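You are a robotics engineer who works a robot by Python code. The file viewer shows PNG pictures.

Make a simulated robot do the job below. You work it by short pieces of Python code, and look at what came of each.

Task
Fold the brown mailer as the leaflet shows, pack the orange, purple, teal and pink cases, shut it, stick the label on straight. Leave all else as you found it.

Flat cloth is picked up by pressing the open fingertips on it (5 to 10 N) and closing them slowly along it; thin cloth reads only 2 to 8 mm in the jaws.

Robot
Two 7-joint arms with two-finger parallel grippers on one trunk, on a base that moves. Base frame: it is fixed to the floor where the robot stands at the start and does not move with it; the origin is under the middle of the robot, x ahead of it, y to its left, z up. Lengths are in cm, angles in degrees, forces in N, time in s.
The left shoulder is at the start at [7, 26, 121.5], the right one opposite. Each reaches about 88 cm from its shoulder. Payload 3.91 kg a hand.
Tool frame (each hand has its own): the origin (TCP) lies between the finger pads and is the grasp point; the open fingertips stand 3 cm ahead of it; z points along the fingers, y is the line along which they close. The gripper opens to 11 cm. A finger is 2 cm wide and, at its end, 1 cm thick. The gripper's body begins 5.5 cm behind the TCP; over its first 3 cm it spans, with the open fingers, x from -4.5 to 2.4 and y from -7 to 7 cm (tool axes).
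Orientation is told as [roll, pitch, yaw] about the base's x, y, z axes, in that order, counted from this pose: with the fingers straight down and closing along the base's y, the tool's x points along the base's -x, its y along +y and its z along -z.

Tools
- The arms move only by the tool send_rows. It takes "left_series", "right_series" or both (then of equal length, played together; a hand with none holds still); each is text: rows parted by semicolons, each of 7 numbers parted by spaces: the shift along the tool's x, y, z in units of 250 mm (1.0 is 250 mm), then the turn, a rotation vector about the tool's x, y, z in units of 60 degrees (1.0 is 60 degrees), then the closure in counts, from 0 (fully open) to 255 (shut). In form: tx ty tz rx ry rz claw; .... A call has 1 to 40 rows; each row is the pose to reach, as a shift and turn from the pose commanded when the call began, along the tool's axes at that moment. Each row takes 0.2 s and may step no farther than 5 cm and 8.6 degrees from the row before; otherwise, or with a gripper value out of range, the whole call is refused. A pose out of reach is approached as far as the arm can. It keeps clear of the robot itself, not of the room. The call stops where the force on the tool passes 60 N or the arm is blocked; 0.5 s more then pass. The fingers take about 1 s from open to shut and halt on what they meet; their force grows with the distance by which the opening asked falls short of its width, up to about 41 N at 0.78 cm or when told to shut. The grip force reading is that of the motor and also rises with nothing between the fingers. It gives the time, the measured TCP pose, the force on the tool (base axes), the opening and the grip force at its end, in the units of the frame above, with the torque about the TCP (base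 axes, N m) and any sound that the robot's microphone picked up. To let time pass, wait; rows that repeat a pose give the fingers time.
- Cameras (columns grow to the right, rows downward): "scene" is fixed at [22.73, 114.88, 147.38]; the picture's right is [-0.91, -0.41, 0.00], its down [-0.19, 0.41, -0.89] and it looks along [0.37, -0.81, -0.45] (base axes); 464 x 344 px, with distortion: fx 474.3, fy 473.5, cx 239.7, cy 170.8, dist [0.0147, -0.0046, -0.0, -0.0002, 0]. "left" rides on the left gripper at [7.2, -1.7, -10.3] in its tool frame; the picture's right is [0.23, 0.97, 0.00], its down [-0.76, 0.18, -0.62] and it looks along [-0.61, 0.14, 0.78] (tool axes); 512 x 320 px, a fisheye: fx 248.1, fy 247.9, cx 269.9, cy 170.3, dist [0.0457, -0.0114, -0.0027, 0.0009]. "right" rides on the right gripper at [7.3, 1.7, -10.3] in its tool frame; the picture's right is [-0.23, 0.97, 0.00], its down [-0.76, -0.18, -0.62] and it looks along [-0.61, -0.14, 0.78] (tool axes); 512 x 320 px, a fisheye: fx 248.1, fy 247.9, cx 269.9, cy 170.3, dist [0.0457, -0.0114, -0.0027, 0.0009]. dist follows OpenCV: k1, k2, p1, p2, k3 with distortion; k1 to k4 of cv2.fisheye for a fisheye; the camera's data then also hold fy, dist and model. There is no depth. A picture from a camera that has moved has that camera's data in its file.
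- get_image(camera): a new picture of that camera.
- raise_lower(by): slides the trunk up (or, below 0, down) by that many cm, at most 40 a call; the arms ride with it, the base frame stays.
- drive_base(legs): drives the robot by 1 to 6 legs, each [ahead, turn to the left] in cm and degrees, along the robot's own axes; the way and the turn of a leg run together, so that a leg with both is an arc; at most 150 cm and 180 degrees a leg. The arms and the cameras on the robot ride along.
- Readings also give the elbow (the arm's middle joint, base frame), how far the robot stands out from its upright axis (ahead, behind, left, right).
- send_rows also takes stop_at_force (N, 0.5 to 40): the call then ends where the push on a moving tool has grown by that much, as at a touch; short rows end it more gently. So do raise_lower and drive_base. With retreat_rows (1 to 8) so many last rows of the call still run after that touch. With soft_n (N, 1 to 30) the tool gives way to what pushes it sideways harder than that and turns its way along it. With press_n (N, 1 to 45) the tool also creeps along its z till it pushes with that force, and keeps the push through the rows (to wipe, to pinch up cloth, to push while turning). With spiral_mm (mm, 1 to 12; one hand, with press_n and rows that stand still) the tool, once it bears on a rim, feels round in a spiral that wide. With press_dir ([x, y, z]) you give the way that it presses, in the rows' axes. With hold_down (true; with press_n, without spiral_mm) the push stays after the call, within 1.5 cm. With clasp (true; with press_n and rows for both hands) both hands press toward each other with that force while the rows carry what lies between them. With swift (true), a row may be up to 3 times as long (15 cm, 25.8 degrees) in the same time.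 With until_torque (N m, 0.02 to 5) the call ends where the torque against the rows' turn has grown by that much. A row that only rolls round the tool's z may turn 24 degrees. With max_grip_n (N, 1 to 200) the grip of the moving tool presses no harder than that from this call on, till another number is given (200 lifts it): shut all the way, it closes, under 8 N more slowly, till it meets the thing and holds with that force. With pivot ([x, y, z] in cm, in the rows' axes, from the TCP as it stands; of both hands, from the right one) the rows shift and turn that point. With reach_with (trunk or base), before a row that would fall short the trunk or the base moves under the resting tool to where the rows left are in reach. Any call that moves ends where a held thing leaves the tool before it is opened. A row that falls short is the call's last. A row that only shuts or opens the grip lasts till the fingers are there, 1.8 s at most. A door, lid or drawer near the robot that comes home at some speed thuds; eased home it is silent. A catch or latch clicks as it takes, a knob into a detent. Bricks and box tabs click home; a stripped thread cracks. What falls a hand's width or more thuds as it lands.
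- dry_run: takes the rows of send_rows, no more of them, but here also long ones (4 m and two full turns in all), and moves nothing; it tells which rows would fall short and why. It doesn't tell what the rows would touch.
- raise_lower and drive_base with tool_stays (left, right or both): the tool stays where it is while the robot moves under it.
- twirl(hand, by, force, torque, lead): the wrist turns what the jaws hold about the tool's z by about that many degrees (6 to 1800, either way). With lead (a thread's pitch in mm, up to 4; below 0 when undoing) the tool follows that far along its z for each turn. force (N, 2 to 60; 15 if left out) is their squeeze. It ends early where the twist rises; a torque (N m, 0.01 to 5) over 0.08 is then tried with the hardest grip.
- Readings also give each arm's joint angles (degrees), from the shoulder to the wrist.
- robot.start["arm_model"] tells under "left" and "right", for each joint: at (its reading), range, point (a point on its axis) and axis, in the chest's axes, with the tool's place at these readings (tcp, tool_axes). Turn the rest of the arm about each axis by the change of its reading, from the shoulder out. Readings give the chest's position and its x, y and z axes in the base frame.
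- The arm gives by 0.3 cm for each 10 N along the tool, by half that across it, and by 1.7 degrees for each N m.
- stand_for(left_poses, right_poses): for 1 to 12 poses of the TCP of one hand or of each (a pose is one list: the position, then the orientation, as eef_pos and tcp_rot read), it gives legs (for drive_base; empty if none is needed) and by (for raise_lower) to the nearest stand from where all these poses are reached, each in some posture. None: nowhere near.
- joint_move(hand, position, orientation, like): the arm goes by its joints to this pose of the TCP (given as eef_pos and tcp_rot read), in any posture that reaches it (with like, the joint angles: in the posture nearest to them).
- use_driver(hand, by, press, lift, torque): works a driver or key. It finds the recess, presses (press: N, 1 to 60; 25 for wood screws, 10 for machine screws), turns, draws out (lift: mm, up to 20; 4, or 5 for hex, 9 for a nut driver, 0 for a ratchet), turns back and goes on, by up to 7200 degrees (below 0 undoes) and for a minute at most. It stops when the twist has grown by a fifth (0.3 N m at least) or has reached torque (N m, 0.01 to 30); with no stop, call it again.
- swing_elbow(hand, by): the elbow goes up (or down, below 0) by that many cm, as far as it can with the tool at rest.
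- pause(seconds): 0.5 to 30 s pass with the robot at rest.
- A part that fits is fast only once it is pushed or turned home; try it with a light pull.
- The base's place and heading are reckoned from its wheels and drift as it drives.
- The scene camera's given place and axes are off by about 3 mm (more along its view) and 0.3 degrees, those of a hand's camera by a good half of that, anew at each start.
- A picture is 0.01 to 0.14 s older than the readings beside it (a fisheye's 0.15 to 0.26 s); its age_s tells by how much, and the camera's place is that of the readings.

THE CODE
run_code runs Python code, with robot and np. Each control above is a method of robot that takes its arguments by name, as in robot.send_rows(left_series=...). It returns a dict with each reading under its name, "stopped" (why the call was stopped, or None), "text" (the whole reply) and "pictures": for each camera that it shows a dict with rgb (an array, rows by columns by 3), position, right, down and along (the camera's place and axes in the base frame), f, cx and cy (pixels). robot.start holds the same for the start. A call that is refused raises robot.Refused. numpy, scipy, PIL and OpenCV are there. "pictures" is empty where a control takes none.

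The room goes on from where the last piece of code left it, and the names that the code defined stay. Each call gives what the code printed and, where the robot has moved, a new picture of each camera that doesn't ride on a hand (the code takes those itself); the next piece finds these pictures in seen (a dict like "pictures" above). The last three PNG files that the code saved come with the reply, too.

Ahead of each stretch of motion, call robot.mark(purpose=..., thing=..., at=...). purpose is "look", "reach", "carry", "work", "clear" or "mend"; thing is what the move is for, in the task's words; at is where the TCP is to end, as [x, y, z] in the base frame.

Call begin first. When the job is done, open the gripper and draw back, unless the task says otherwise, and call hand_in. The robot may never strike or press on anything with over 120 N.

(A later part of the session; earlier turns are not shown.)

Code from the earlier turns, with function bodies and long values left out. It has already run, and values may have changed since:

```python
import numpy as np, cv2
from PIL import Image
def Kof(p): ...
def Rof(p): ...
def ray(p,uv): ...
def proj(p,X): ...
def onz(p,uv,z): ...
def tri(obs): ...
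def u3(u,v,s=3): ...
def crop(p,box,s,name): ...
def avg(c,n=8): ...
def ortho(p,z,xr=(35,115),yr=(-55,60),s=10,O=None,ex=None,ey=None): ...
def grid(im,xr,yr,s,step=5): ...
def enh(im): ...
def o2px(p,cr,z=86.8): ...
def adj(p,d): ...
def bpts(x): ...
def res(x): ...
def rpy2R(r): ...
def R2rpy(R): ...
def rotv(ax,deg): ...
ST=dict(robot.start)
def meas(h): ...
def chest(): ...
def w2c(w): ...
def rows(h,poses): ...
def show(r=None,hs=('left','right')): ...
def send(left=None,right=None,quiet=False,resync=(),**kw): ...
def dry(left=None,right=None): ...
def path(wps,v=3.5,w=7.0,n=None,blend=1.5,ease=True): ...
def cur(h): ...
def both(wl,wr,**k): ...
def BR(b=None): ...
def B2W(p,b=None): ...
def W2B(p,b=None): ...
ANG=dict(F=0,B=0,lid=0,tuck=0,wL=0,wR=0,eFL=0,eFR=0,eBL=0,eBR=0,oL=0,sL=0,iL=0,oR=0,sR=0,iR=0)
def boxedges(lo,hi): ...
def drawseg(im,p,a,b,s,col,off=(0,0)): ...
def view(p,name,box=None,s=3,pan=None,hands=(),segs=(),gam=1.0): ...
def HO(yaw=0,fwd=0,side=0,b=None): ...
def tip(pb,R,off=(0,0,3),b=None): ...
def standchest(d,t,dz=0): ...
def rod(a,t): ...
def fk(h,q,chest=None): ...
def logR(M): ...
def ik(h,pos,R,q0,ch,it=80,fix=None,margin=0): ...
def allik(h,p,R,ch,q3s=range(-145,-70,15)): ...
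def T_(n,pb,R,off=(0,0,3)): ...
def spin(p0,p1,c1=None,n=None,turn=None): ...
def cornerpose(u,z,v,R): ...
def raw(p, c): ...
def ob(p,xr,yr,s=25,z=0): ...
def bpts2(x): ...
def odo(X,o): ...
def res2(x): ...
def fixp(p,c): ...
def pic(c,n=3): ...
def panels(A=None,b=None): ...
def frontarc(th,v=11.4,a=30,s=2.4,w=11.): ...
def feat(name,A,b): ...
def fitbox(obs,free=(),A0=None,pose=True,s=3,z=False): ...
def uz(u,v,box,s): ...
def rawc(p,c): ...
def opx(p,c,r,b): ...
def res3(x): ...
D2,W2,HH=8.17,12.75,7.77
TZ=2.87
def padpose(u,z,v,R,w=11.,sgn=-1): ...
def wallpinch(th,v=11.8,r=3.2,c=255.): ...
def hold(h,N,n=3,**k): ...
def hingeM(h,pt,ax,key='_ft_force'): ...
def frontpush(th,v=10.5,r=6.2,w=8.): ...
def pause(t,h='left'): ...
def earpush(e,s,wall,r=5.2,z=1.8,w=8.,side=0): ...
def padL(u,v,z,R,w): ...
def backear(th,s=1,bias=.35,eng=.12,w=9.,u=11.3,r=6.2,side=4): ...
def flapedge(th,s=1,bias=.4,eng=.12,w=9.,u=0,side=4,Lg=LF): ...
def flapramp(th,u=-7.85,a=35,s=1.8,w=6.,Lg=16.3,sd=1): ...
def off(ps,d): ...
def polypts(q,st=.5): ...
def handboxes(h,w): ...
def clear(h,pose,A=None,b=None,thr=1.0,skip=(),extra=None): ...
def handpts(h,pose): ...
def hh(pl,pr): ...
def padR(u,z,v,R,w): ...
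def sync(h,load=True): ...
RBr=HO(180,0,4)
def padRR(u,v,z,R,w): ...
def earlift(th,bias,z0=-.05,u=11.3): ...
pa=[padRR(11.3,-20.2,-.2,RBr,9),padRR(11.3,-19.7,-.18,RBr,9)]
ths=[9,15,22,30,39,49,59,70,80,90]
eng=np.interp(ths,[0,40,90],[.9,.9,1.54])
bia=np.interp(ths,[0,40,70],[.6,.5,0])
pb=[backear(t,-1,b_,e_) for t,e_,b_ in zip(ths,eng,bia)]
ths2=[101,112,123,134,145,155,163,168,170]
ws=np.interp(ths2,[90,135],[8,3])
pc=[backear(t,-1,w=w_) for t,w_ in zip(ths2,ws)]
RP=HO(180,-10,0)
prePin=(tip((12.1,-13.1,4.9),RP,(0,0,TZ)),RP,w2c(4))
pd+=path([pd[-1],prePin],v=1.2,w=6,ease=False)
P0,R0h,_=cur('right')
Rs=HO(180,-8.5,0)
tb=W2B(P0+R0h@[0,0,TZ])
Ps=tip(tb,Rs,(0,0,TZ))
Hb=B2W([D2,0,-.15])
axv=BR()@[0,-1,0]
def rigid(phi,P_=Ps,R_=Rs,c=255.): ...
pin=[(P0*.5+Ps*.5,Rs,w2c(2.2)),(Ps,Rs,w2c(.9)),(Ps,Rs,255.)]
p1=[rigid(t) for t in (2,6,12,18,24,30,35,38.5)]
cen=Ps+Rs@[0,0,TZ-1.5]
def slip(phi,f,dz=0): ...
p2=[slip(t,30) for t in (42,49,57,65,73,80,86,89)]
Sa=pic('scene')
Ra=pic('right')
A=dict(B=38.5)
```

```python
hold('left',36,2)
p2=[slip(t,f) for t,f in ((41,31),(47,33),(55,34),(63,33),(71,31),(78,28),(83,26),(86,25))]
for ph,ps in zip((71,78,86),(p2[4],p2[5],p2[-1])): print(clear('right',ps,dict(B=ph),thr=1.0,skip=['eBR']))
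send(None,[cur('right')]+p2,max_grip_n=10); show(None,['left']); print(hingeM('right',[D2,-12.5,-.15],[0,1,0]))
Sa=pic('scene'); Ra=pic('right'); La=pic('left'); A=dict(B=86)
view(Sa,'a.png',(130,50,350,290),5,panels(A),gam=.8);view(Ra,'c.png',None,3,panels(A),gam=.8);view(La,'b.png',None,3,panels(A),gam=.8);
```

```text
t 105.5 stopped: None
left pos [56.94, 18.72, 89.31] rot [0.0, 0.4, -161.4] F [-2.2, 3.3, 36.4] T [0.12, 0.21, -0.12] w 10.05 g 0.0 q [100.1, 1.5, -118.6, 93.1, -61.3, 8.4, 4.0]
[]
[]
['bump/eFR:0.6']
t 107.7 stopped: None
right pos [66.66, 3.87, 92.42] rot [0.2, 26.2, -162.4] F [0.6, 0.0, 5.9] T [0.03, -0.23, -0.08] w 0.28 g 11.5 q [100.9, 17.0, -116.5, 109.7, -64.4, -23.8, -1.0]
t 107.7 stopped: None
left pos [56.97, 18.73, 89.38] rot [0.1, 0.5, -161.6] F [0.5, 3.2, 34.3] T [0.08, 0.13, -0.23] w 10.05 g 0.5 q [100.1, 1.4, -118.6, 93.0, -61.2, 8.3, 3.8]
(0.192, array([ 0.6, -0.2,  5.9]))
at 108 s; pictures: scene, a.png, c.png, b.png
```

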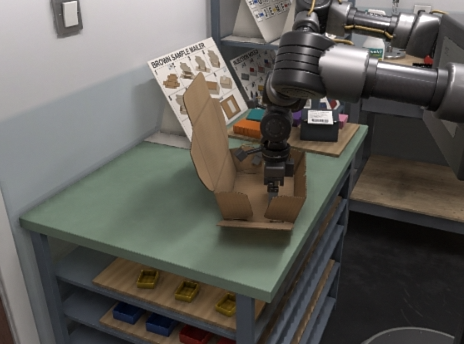

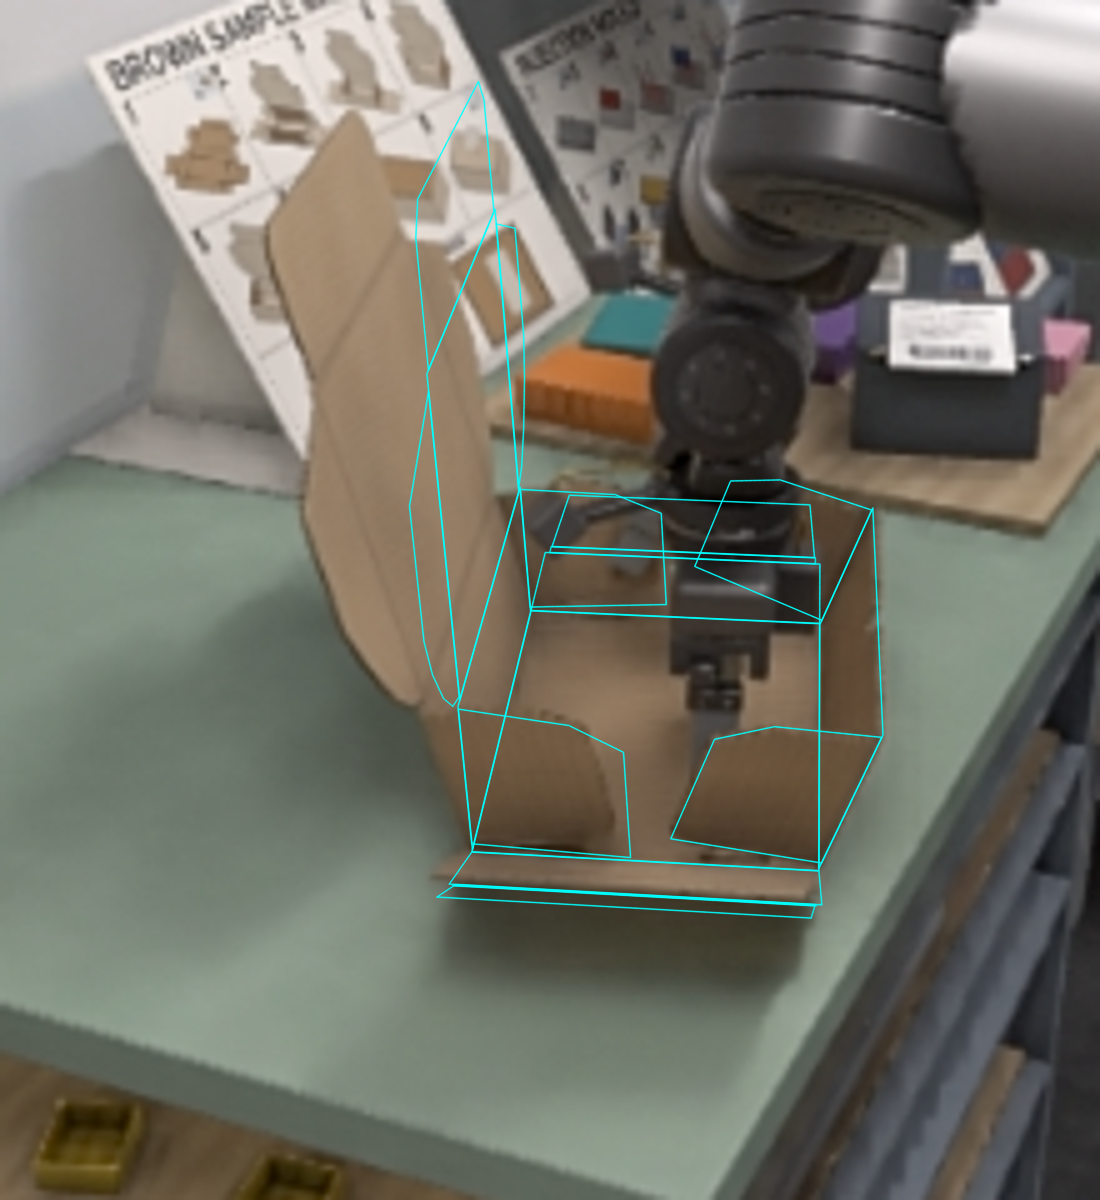

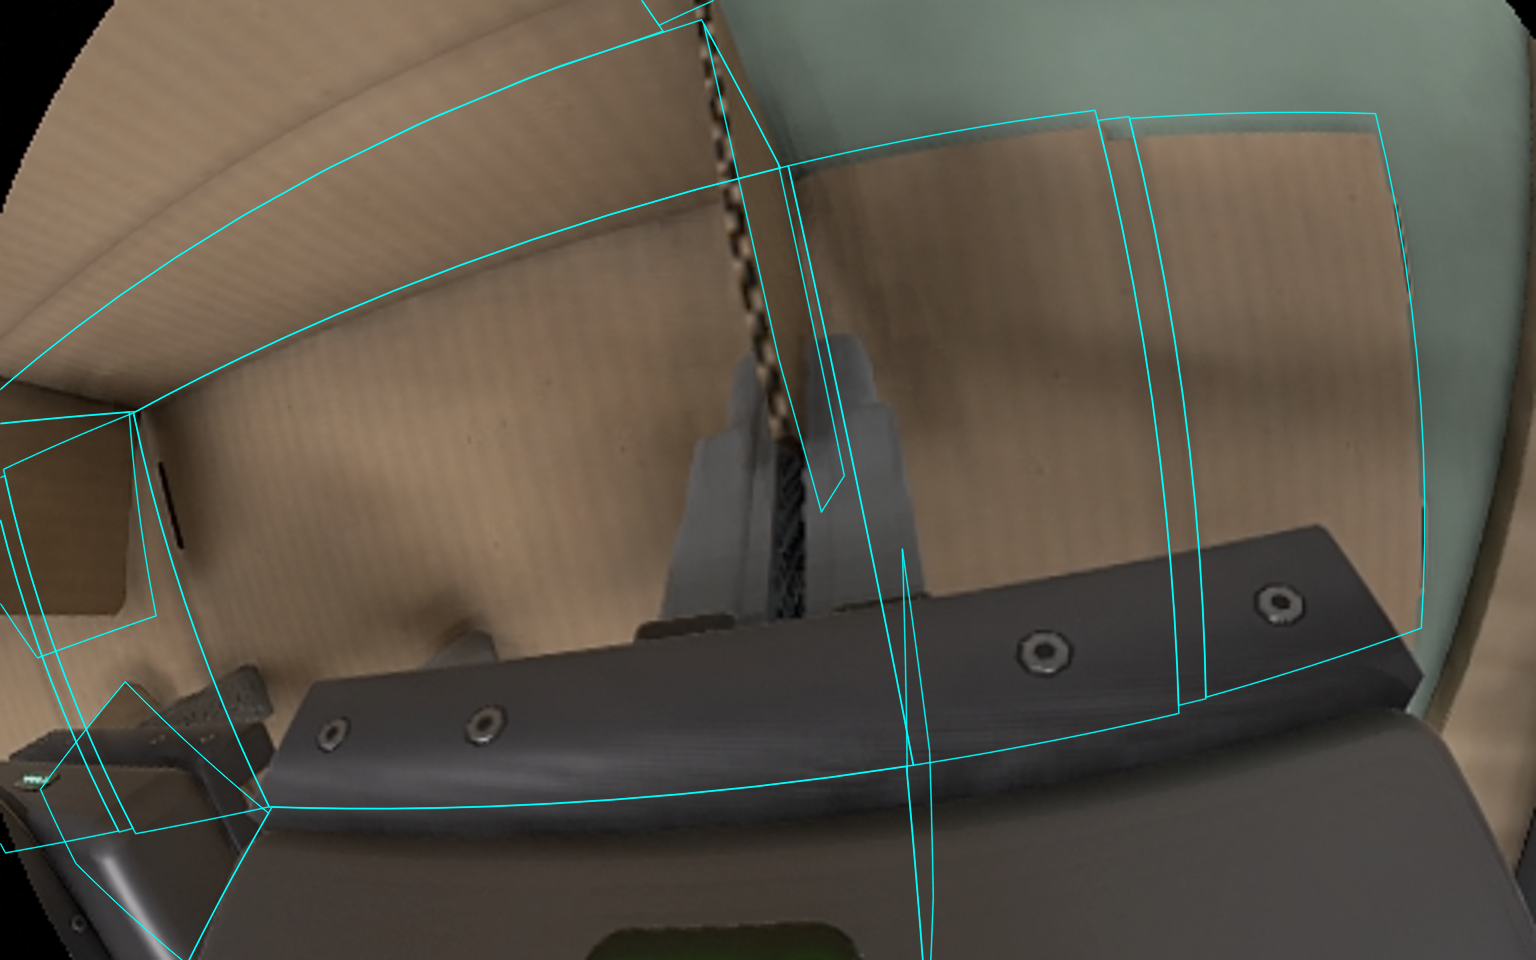

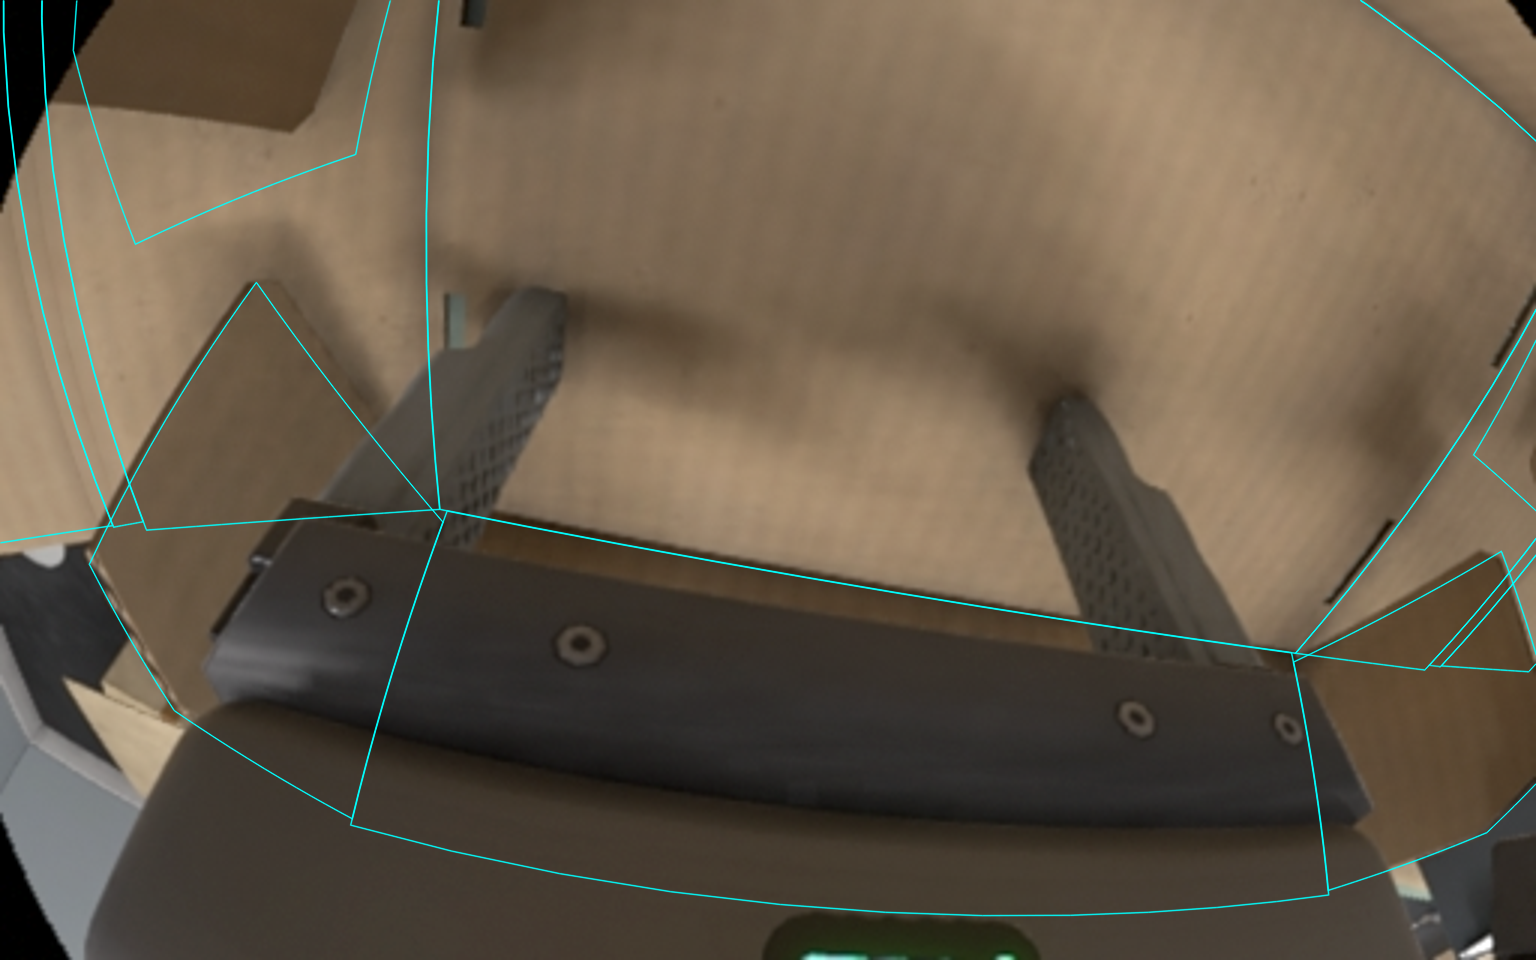

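```python
bb4=(130,50)
b,A=fitbox([(Ra,'sLB',u3(171,506)),(Ra,'iR:2',u3(1376,133)),(Ra,'oR:2',u3(1100,128)),(La,'sRF',u3(1360,562)),(Sa,'B:2',uz(420,706,bb4,5)),(Sa,'tuck:2',uz(267,232,bb4,5)),(Sa,'lid:2',uz(315,380,bb4,5)),(La,'eBL:1',u3(312,128)),(Sa,'iL:2',uz(432,876,bb4,5)),(La,'oL:3',u3(88,545))],['B','lid','eBL','oL','sL'],dict(B=73,lid=0,eBL=80,oL=22,sL=8))
BX=b; ANG.update({k:A[k] for k in ('B','lid','eBL','oL','sL')}); print(BX)
P_,RR=meas('right')
def toear(X,phi):
    q=W2B(X); du,dz=q[0]-D2,q[2]+.15; t=np.radians(phi); return np.array([-du*np.sin(t)+dz*np.cos(t),du*np.cos(t)+dz*np.sin(t),q[1]])
for o in ((1,0,TZ),(-1,0,TZ),(1,0,0),(-1,0,0),(1,0,-2)): print(o,toear(P_+RR@np.array(o,float),ANG['B']))
view(Sa,'a.png',(200,120,320,240),9,panels(),['right'],gam=.7);view(Ra,'c.png',None,3,panels(),gam=.8);
```

```text
shift [0.2  0.31 0.  ] dyaw -1.61 {'B': np.float64(76.5), 'lid': np.float64(-2.0), 'eBL': np.float64(81.9), 'oL': np.float64(34.1), 'sL': np.float64(-9.3)} res [-4.7 -3.8  0.4  0.5 -1.7 -1.2 -5.4  1.3 -0.4  0.4  1.4  4.3 -0.3  0.9  0.3 -1.  -3.7 -0.2  7.2  0.9]
{'c': array([61.33, 15.59, 86.44]), 'yaw': np.float64(16.384878870336742)}
(1, 0, 2.87) [  5.02   2.9  -12.71]
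(-1, 0, 2.87) [  6.56   1.62 -12.75]
(1, 0, 0) [  6.86   5.11 -12.73]
(-1, 0, 0) [  8.39   3.83 -12.77]
(1, 0, -2) [  8.13   6.65 -12.74]
Traceback (most recent call last):
  File "code61", line 9, in <module>
    view(Sa,'a.png',(200,120,320,240),9,panels(),['right'],gam=.7);view(Ra,'c.png',None,3,panels(),gam=.8);
    ~~~~^^^^^^^^^^^^^^^^^^^^^^^^^^^^^^^^^^^^^^^^^^^^^^^^^^^^^^^^^^
  File "code6", line 141, in view
    for lo,hi in handboxes(h,ST[h+'_gripper_width']):
        ^^^^^
ValueError: too many values to unpack (expected 2)
at 108 s; pictures: none, as the robot has not moved
```

```python
def view(p,name,box=None,s=3,pan=None,hands=(),segs=(),gam=1.0):
    box=box or (0,0,p['rgb'].shape[1],p['rgb'].shape[0])
    im=Image.fromarray((255*(p['rgb']/255.)**gam).astype(np.uint8)).crop(box); im=np.array(im.resize((im.width*s,im.height*s),Image.BICUBIC)); off_=np.array(box[:2])
    for n,q in (pan or {}).items():
        for i in range(len(q)): drawseg(im,p,q[i],q[(i+1)%len(q)],s,(0,255,255),off_)
    for h in hands:
        P_,RR=meas(h)
        for lo,hi in handboxes(h,ST[h+'_gripper_width']).values():
            for a,b_ in boxedges(lo,hi): drawseg(im,p,P_+RR@a,P_+RR@b_,s,(255,255,0),off_)
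    for a,b_ in segs: drawseg(im,p,np.array(a,float),np.array(b_,float),s,(255,0,0),off_)
    if name: Image.fromarray(im).save(name)
    return im
b,A=fitbox([(Ra,'sLB',u3(171,506)),(Ra,'iR:2',u3(1376,133)),(La,'sRF',u3(1360,562)),(Sa,'BL',uz(470,848,bb4,5)),(Sa,'F:2',uz(884,735,bb4,5)),(Sa,'B:2',uz(420,706,bb4,5)),(Sa,'lid:2',uz(315,380,bb4,5))],['B','lid','F'],dict(B=73,lid=0,F=71))
BX=b; ANG.update({k:A[k] for k in ('B','lid','F')}); ANG.update(oL=24,sL=4,iL=3,eBL=80); print(BX)
for o in ((1,0,TZ),(-1,0,TZ),(1,0,0),(-1,0,0),(1,0,-2)): print(o,toear(P_+RR@np.array(o,float),ANG['B']))
view(Sa,'a.png',(200,120,320,240),9,panels(),['right'],gam=.7);view(Ra,'c.png',None,3,panels(),gam=.8);view(La,'b.png',None,3,panels(),gam=.8);
```

```text
shift [-0.22 -0.43  0.  ] dyaw 0.96 {'B': np.float64(73.6), 'lid': np.float64(1.0), 'F': np.float64(69.7)} res [-2.2 -0.7  2.4 -2.5 -2.1  2.4 -0.1  0.2 -0.1  0.2  0.1  0.3  0.2  1. ]
{'c': array([61.24, 15.12, 86.44]), 'yaw': np.float64(17.348706318412347)}
(1, 0, 2.87) [  5.15   2.65 -12.35]
(-1, 0, 2.87) [  6.62   1.3  -12.36]
(1, 0, 0) [  7.09   4.76 -12.35]
(-1, 0, 0) [  8.56   3.41 -12.36]
(1, 0, -2) [  8.45   6.23 -12.34]
at 108 s; pictures: a.png, c.png, b.png
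```

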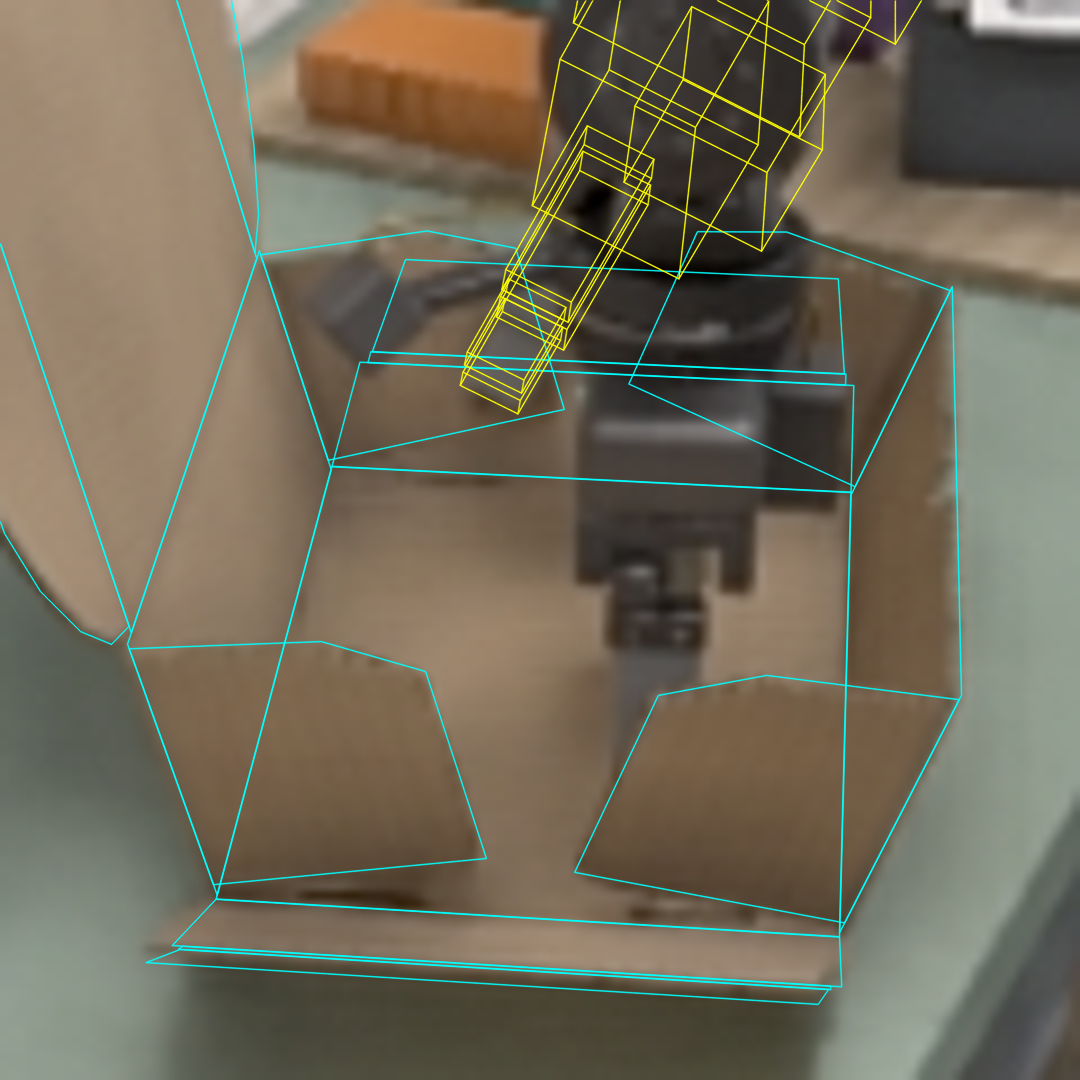

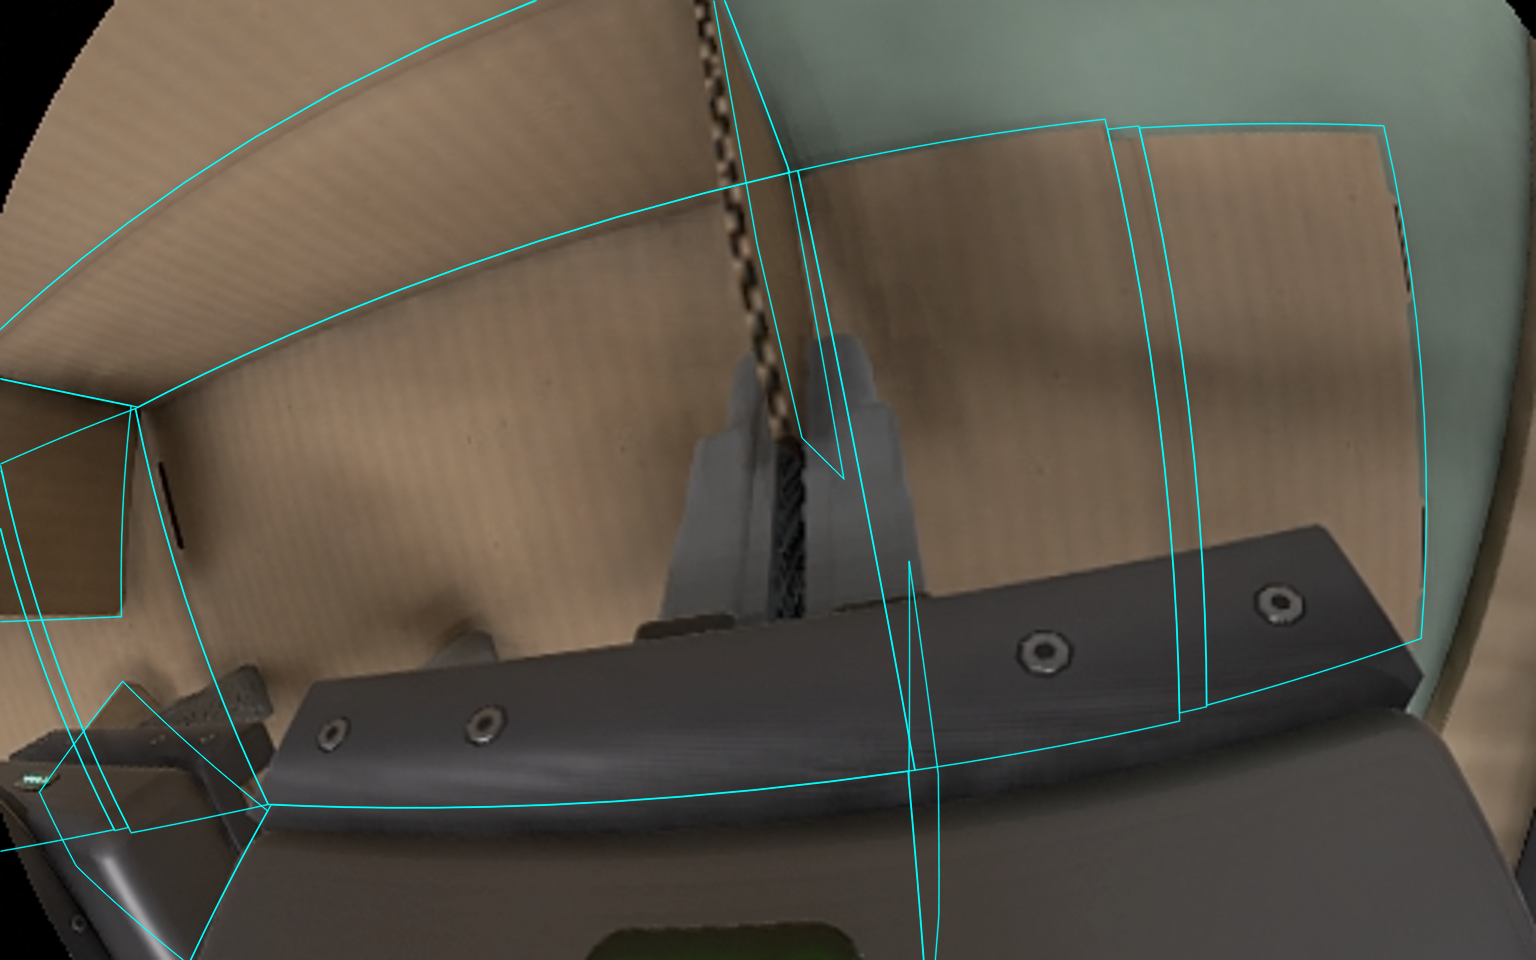

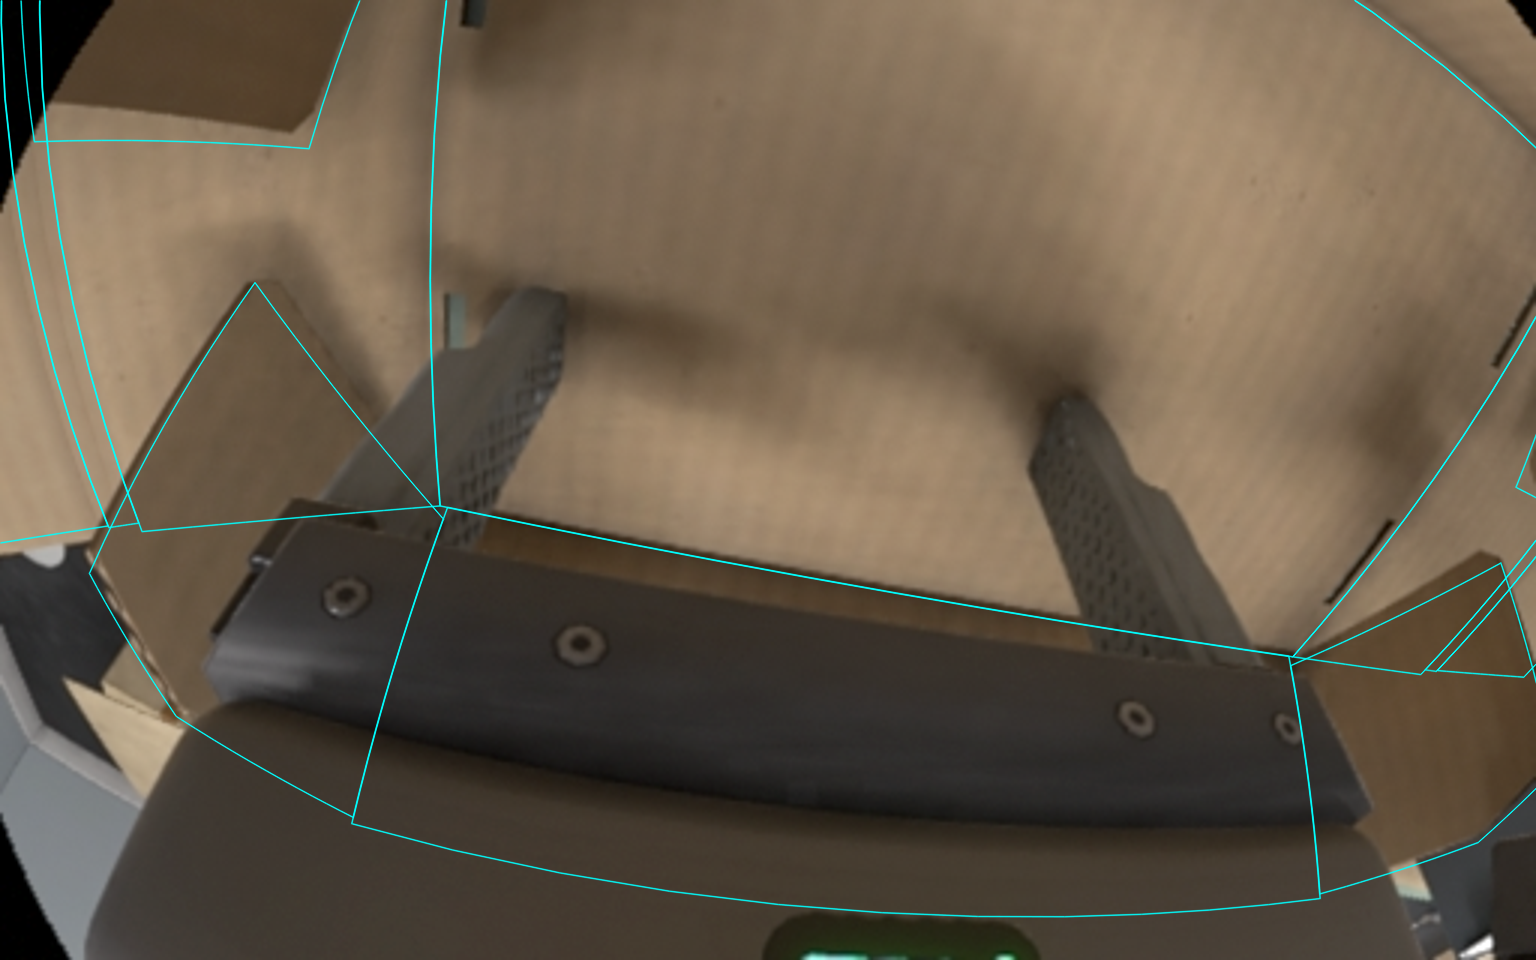

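```python
ps=pic('scene'); pl=pic('left'); pr=pic('right')
view(ps,'a.png',s=3)
view(pl,'b.png',s=3)
view(pr,'c.png',s=3)
print(ST['text'])
```

```text
t: 107.7
left_eef_pos: [56.97, 18.73, 89.38]
left_tcp_rot: [0.1, 0.5, -161.6]
left_ft_force: [0.5, 3.2, 34.3]
left_still pressing with: 36
left_torque: [0.08, 0.13, -0.23]
left_gripper_width: 10.05
left_gripper_force: 0.5
left_joint angles: [100.1, 1.4, -118.6, 93.0, -61.2, 8.3, 3.8]
left_elbow: [46.46, 36.82, 126.59]
right_eef_pos: [66.66, 3.87, 92.42]
right_tcp_rot: [0.2, 26.2, -162.4]
right_ft_force: [0.6, 0.0, 5.9]
right_torque: [0.03, -0.23, -0.08]
right_gripper_width: 0.28
right_gripper_force: 11.5
right_joint angles: [100.9, 17.0, -116.5, 109.7, -64.4, -23.8, -1.0]
right_elbow: [61.55, -19.98, 126.61]
right joints allow a turn about the tool's z of: [180.0, -180.0]
trunk travel left (down, up): [-72.2, 21.8]
robot x, y, heading: [10.22, 1.78, 16.1]
stands out: [59.8, 28.4, 33.0, 41.4]
chest position: [9.68, 1.35, 121.18]
chest axes: [[0.9619, 0.2735, 0.0033], [-0.2735, 0.9619, -0.0002], [-0.0033, -0.0007, 1.0]]
at 108 s; pictures: a.png, b.png, c.png
```

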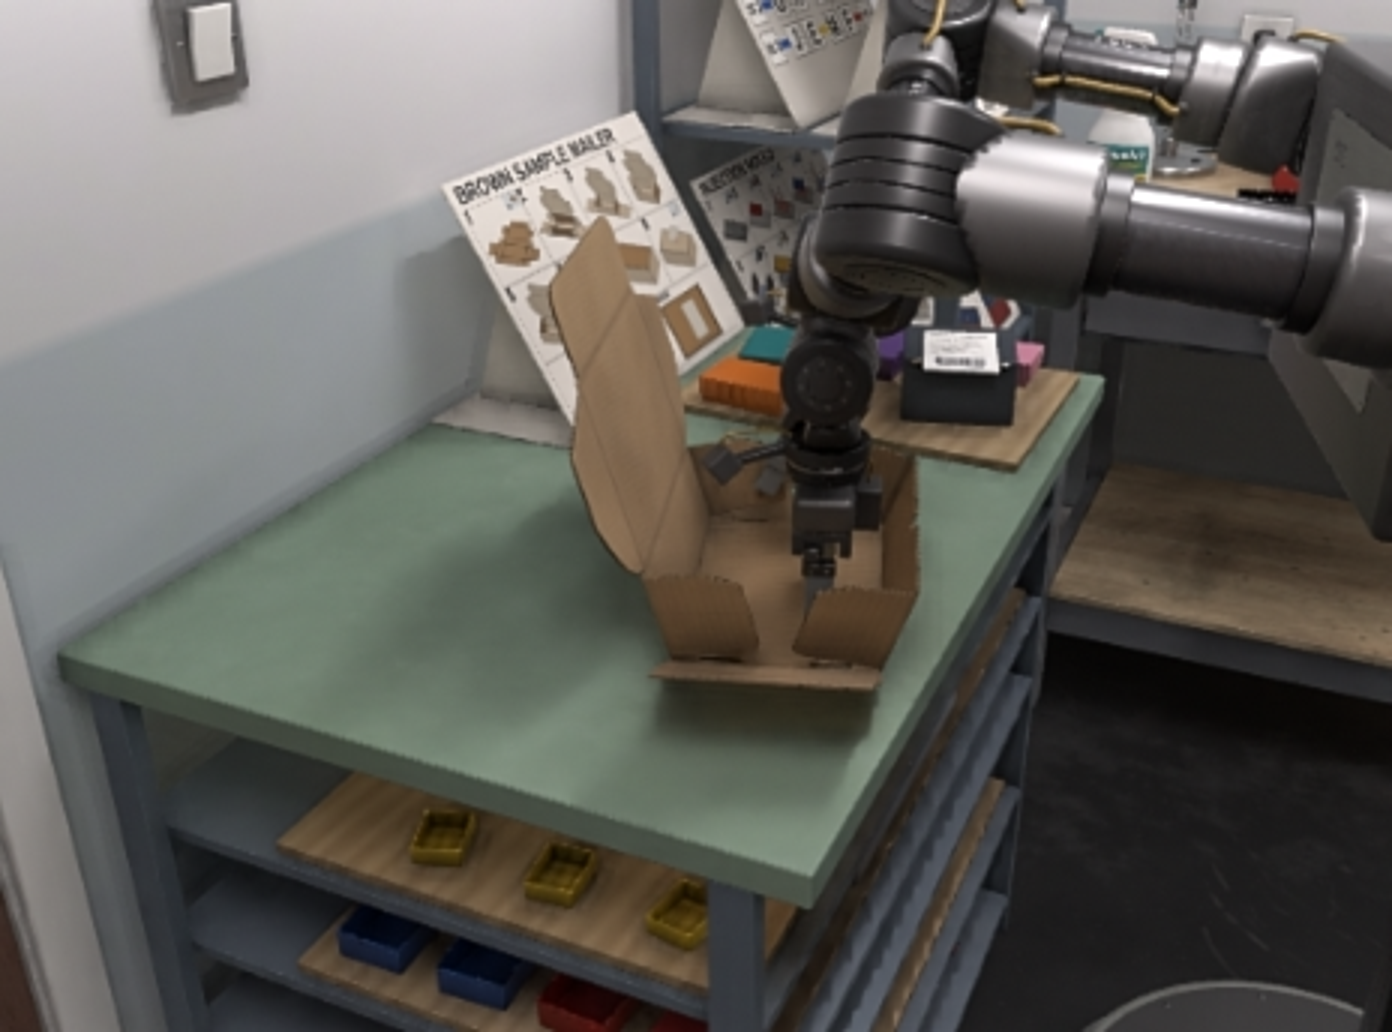

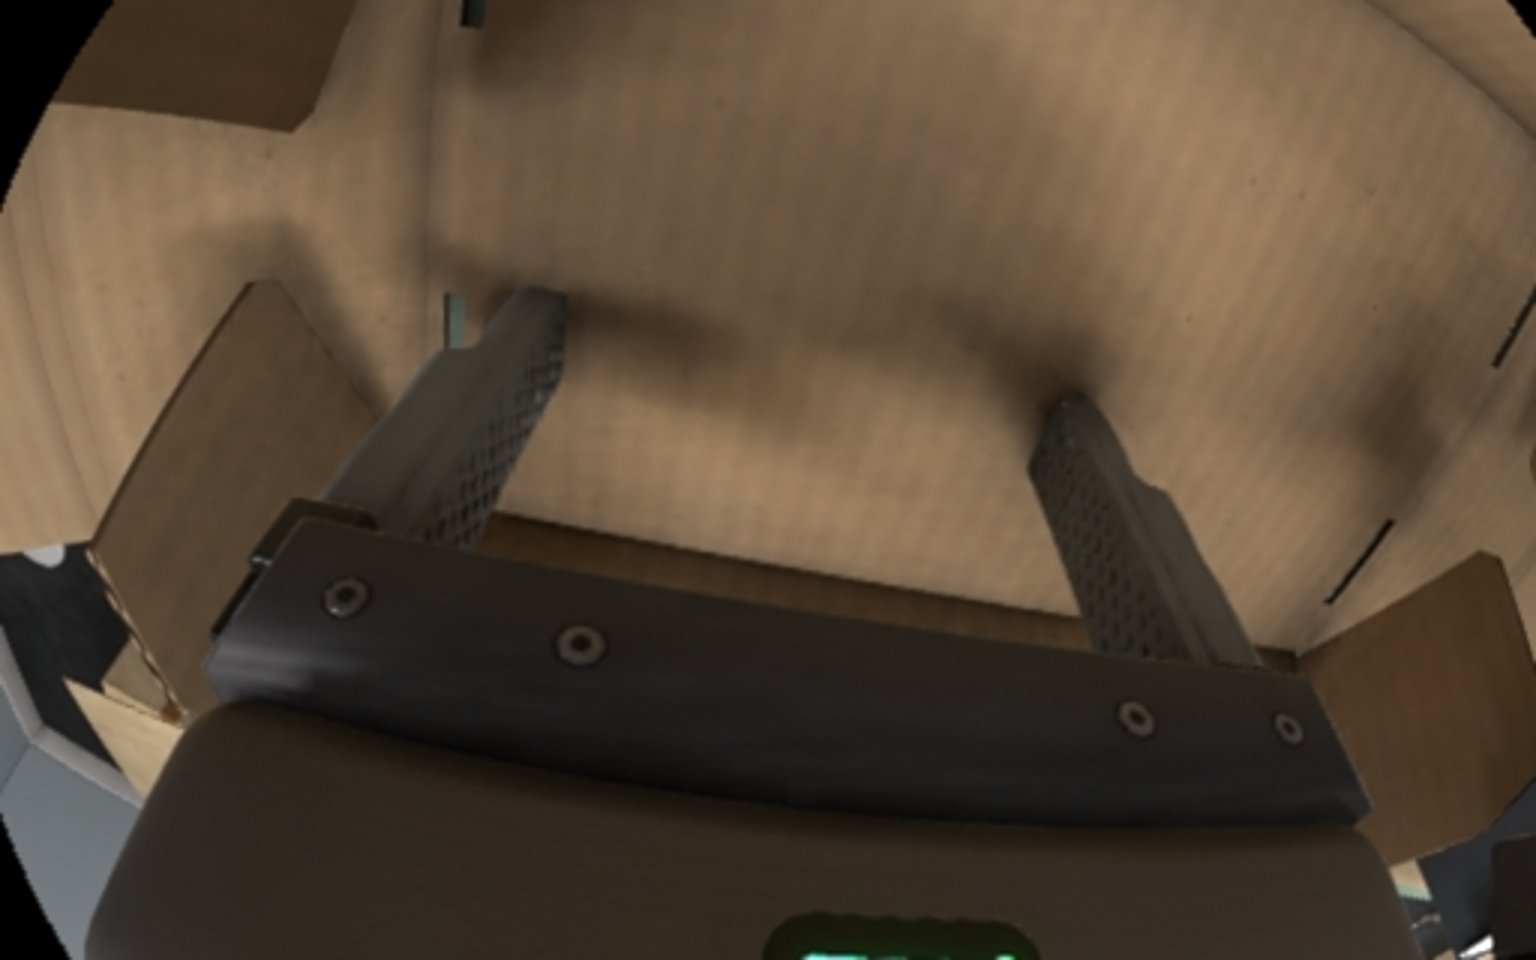

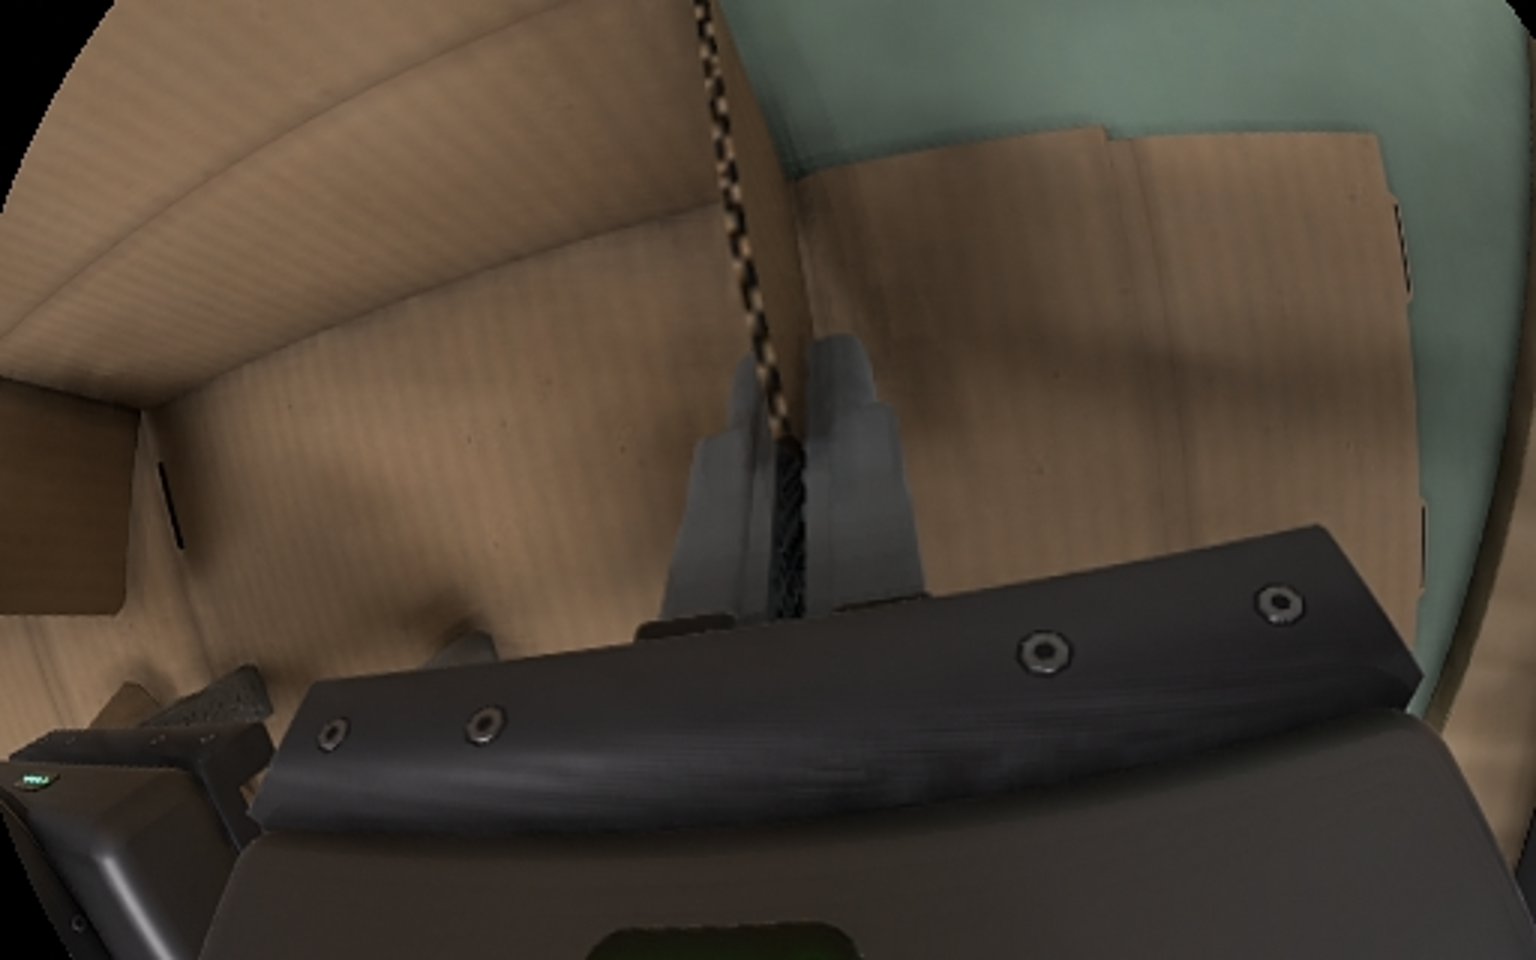

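```python
def earM(phi,e):
    t=np.radians(phi); ee=np.radians(e)
    bh=np.array([np.cos(t),0,np.sin(t)]); nh=np.array([-np.sin(t),0,np.cos(t)]); ah=nh*np.sin(ee)+np.array([0,-1,0])*np.cos(ee)
    M=np.eye(4); M[:3,:3]=BR()@np.c_[ah,bh,np.cross(ah,bh)]; M[:3,3]=B2W([D2,-12.5,-.15]); return M
def pM(p): M=np.eye(4); M[:3,:3]=p[1]; M[:3,3]=p[0]; return M
def tilt(R): z=BR().T@R[:,2]; return np.degrees(np.arctan2(z[0],-z[2])),np.degrees(np.arctan2(z[1],-z[2]))
R0pose=cur('right'); E0=earM(73.6,90); H0=np.linalg.inv(E0)@pM(R0pose)
print('hand in ear',H0.round(2), W2B(R0pose[0]), W2B(meas('right')[0]))
def rightat(phi,e,tau,pc=(6.8,3.0)):
    Tw=np.eye(4); Tw[:3,:3]=rotv([0,0,1],tau); c=np.array([*pc,0]); Tw[:3,3]=c-Tw[:3,:3]@c
    M=earM(phi,e)@Tw@H0; return (M[:3,3],M[:3,:3],255.)
for phi,e,tau in [(73.6,90,0),(83,97,13),(91.3,100,23.5)]:
    q=rightat(phi,e,tau); print(phi,W2B(q[0]).round(2),np.round(tilt(q[1]),1))
    for Fa in (70,78,86,90): print('   F',Fa,clear('right',q,dict(B=phi,eBR=e,F=Fa),skip=('eBR',),thr=.8))
# left stick
UT=1.0
def stick(v,z,side=-28,w=6.5,fwd=20,back=False,u=None):
    R=HO(180,fwd,side); return (tip((UT if u is None else u,v,z),R,(0,w/2+.12+(.95 if back else 0),TZ)),R,w2c(w))
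P_=panels(); print([W2B(x).round(1) for x in P_['iL']])
```

```text
hand in ear [[-0.75 -0.01 -0.66  7.86]
 [ 0.66  0.   -0.75  3.48]
 [ 0.01 -1.    0.    0.08]
 [ 0.    0.    0.    1.  ]] [  1.62 -12.42   5.41] [  1.82 -12.35   5.98]
73.6 [  1.62 -12.42   5.41] [25.   0.3]
   F 70 ['bump/eFR:0.6']
   F 78 []
   F 86 ['fin+/eFR:0.6']
   F 90 ['fin+/eFR:0.4']
83 [  1.03 -11.48   4.46] [21.2 -3.3]
   F 70 ['rail/eFR:0.3', 'bump/eFR:0.0']
   F 78 ['fin+/eFR:0.8', 'rail/eFR:0.7', 'bump/eFR:0.6']
   F 86 ['fin+/eFR:0.6']
   F 90 ['fin+/eFR:0.5']
91.3 [  0.64 -11.11   3.54] [19.  -2.9]
   F 70 ['tip+/base:0.4', 'tip-/base:0.4', 'rail/eFR:-0.4', 'bump/eFR:-0.0', 'cam/wR:0.7', 'tip+/oR:0.6']
   F 78 ['tip+/base:0.4', 'tip-/base:0.4', 'rail/eFR:-0.1', 'bump/eFR:-0.1', 'cam/wR:0.7', 'tip+/oR:0.6']
   F 86 ['tip+/base:0.4', 'tip-/base:0.4', 'rail/eFR:0.3', 'bump/eFR:0.3', 'cam/wR:0.7', 'tip+/oR:0.6']
   F 90 ['tip+/base:0.4', 'tip-/base:0.4', 'rail/eFR:0.5', 'bump/eFR:0.4', 'cam/wR:0.7', 'tip+/oR:0.6']
[array([-7.8, 20.6,  3.6]), array([ 7.8, 20.6,  3.6]), array([ 7.5, 27.2,  7.5]), array([-7.5, 27.2,  7.5])]
at 108 s; pictures: none, as the robot has not moved
```

```python
sync('left')
def arcpt(th):
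    t=np.radians(th)
    if th<=62: return (12.75+16.3*np.cos(t)+.3*np.sin(t)-.94,16.3*np.sin(t)-.3*np.cos(t)-1.77)
    return (12.75+14.3*np.cos(t)+.3*np.sin(t),14.3*np.sin(t)-.3*np.cos(t))
c0=cur('left'); print(W2B(c0[0]),c0[2])
w1=[c0,(B2W([-3.0,4.8,9.5]),HO(180,2,0),w2c(8.5)),stick(8,13.5,-10,6.5,10,True,u=-1.5),stick(20,13.6,-22,6.5,18,True,u=0.3),stick(28,11.5,-28,6.5,20,True),stick(29.2,7.3,-28,6.5,20,True),stick(28.2,5.3,-28,6.5,20,True)]
pa=path(w1,v=3.5,blend=1.2)
w2=[pa[-1]]+[stick(*arcpt(t),back=True) for t in (27,34,42,50,58,66,70)]
pb=path(w2,v=1.7,blend=.8)
PL=pa+pb
pr_=path([cur('right'),rightat(78,93.5,6.5),rightat(83,97,13)],n=6)
PR=[cur('right')]*2+pr_; PR=PR+[PR[-1]]*(len(PL)-len(PR))
print(len(pa),len(pb))
for i,q in enumerate(PL):
    w=11*(1-q[2]/255); ot=W2B(q[0]+q[1]@np.array([0,-(w/2+1.07),TZ]))
    print(i,W2B(q[0]).round(1),'outer tip',ot.round(1),clear('left',q,dict(B=80,F=72),thr=1.0,skip=('base',) if i<len(pa) else ('base','oL','sL','iL')))
print(hh(PL[:8],PR[:8]))
dry(PL,PR)
```

```text
[-3.02  4.68  1.91] 23.18181818181819
15 10
0 [-3.   4.7  3.7] outer tip [-3.1 10.6  0.8] []
1 [-3.   4.8  7. ] outer tip [-3.  10.3  4.2] []
2 [-2.9  5.6  9.9] outer tip [-2.8 10.8  7. ] []
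3 [-2.6  8.1 12. ] outer tip [-2.3 12.8  8.8] []
4 [-2.3 10.7 14. ] outer tip [-1.9 14.9 10.6] []
5 [-1.9 13.5 15.3] outer tip [-1.4 17.2 11.8] []
6 [-1.5 16.7 15.2] outer tip [-0.9 20.3 11.4] []
7 [-1.2 20.  14.9] outer tip [-0.4 23.3 11. ] []
8 [-0.8 23.3 14.6] outer tip [ 0.  26.4 10.6] []
9 [-0.5 26.5 14. ] outer tip [ 0.4 29.4  9.8] []
10 [-0.2 29.6 13. ] outer tip [ 0.7 32.4  8.7] []
11 [-0.  32.5 11.7] outer tip [ 0.9 35.1  7.4] []
12 [ 0.  33.8  9. ] outer tip [ 1.  36.4  4.6] []
13 [ 0.  33.7  6.7] outer tip [ 1.  36.3  2.3] []
14 [ 0.  33.3  5.7] outer tip [ 1.  35.8  1.2] []
15 [ 0.  32.4  5.7] outer tip [ 1.  35.   1.3] []
16 [ 0.  31.2  6.4] outer tip [ 1.  33.8  2. ] []
17 [ 0.  30.4  7.7] outer tip [ 1.  32.9  3.3] []
18 [ 0.  29.4  8.9] outer tip [ 1.  32.   4.5] []
19 [ 0.  28.4 10.1] outer tip [ 1.  30.9  5.7] []
20 [ 0.  27.2 11.2] outer tip [ 1.  29.7  6.8] []
21 [ 0.  25.9 12.1] outer tip [ 1.  28.5  7.7] []
22 [ 0.  24.6 12.9] outer tip [ 1.  27.1  8.5] []
23 [ 0.  23.5 13.5] outer tip [ 1.  26.1  9. ] []
24 [ 0.  23.  13.7] outer tip [ 1.  25.6  9.3] []
[4.9, 5.2, 6.3, 8.7, 11.4, 14.2, 17.0, 20.1]
every row is in reach
at 108 s; pictures: scene
```

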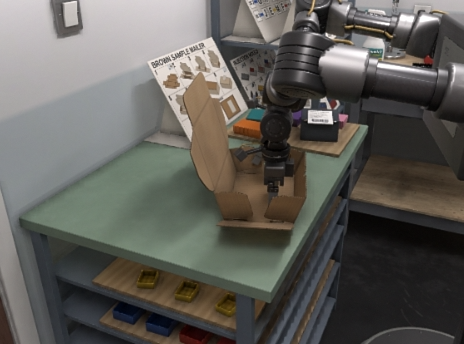

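```python
robot.mark(purpose='work',thing='left side wall of the brown mailer',at=PL[-1][0].round(1).tolist())
r=send(PL,PR,max_grip_n=200)
print(r['text'])
ps=pic('scene'); pl=pic('left'); pr=pic('right')
A=dict(B=82,eBR=97,F=76,oL=63,sL=8,iL=6,eBL=86,eFL=80)
view(ps,'a.png',(140,50,380,260),5,panels(A))
view(pl,'b.png',s=3)
view(pr,'c.png',s=3,pan=panels(A))
print(W2B(meas('left')[0])-W2B(cur('left')[0]),W2B(meas('right')[0])-W2B(cur('right')[0]))
```

```text
t 113.6 stopped: None
left pos [54.41, 37.11, 99.74] rot [28.9, 17.0, -153.4] F [0.0, 0.1, -0.2] T [0.05, 0.02, 0.0] w 6.47 g 0.0 q [106.9, 50.5, -113.5, 120.2, -44.0, -5.7, -16.1]
right pos [65.9, 4.54, 91.32] rot [1.0, 23.2, -168.8] F [1.8, -1.2, 11.5] T [0.03, -0.65, -0.03] w 0.22 g 41.0 q [100.1, 13.1, -115.9, 107.0, -68.6, -20.1, 7.8]
t: 113.6
left_eef_pos: [54.41, 37.11, 99.74]
left_tcp_rot: [28.9, 17.0, -153.4]
left_ft_force: [0.0, 0.1, -0.2]
left_torque: [0.05, 0.02, 0.0]
left_gripper_width: 6.47
left_gripper_force: 0.0
left_joint angles: [106.9, 50.5, -113.5, 120.2, -44.0, -5.7, -16.1]
left_elbow: [26.71, 62.01, 127.83]
right_eef_pos: [65.9, 4.54, 91.32]
right_tcp_rot: [1.0, 23.2, -168.8]
right_ft_force: [1.8, -1.2, 11.5]
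right_torque: [0.03, -0.65, -0.03]
right_gripper_width: 0.22
right_gripper_force: 41.0
right_joint angles: [100.1, 13.1, -115.9, 107.0, -68.6, -20.1, 7.8]
right_elbow: [61.45, -17.24, 126.49]
left joints allow a turn about the tool's z of: [160.0, -190.0]
right joints allow a turn about the tool's z of: [170.0, -190.0]
trunk travel left (down, up): [-72.2, 21.8]
robot x, y, heading: [10.23, 1.78, 16.1]
stands out: [59.3, 28.4, 61.0, 38.6]
chest position: [9.93, 1.37, 120.98]
chest axes: [[0.9619, 0.2735, 0.0009], [-0.2735, 0.9619, -0.0003], [-0.0009, 0.0001, 1.0]]
[ 0.02  0.03 -0.39] [ 0.26 -0.    0.42]
at 114 s; pictures: scene, a.png, b.png, c.png
```

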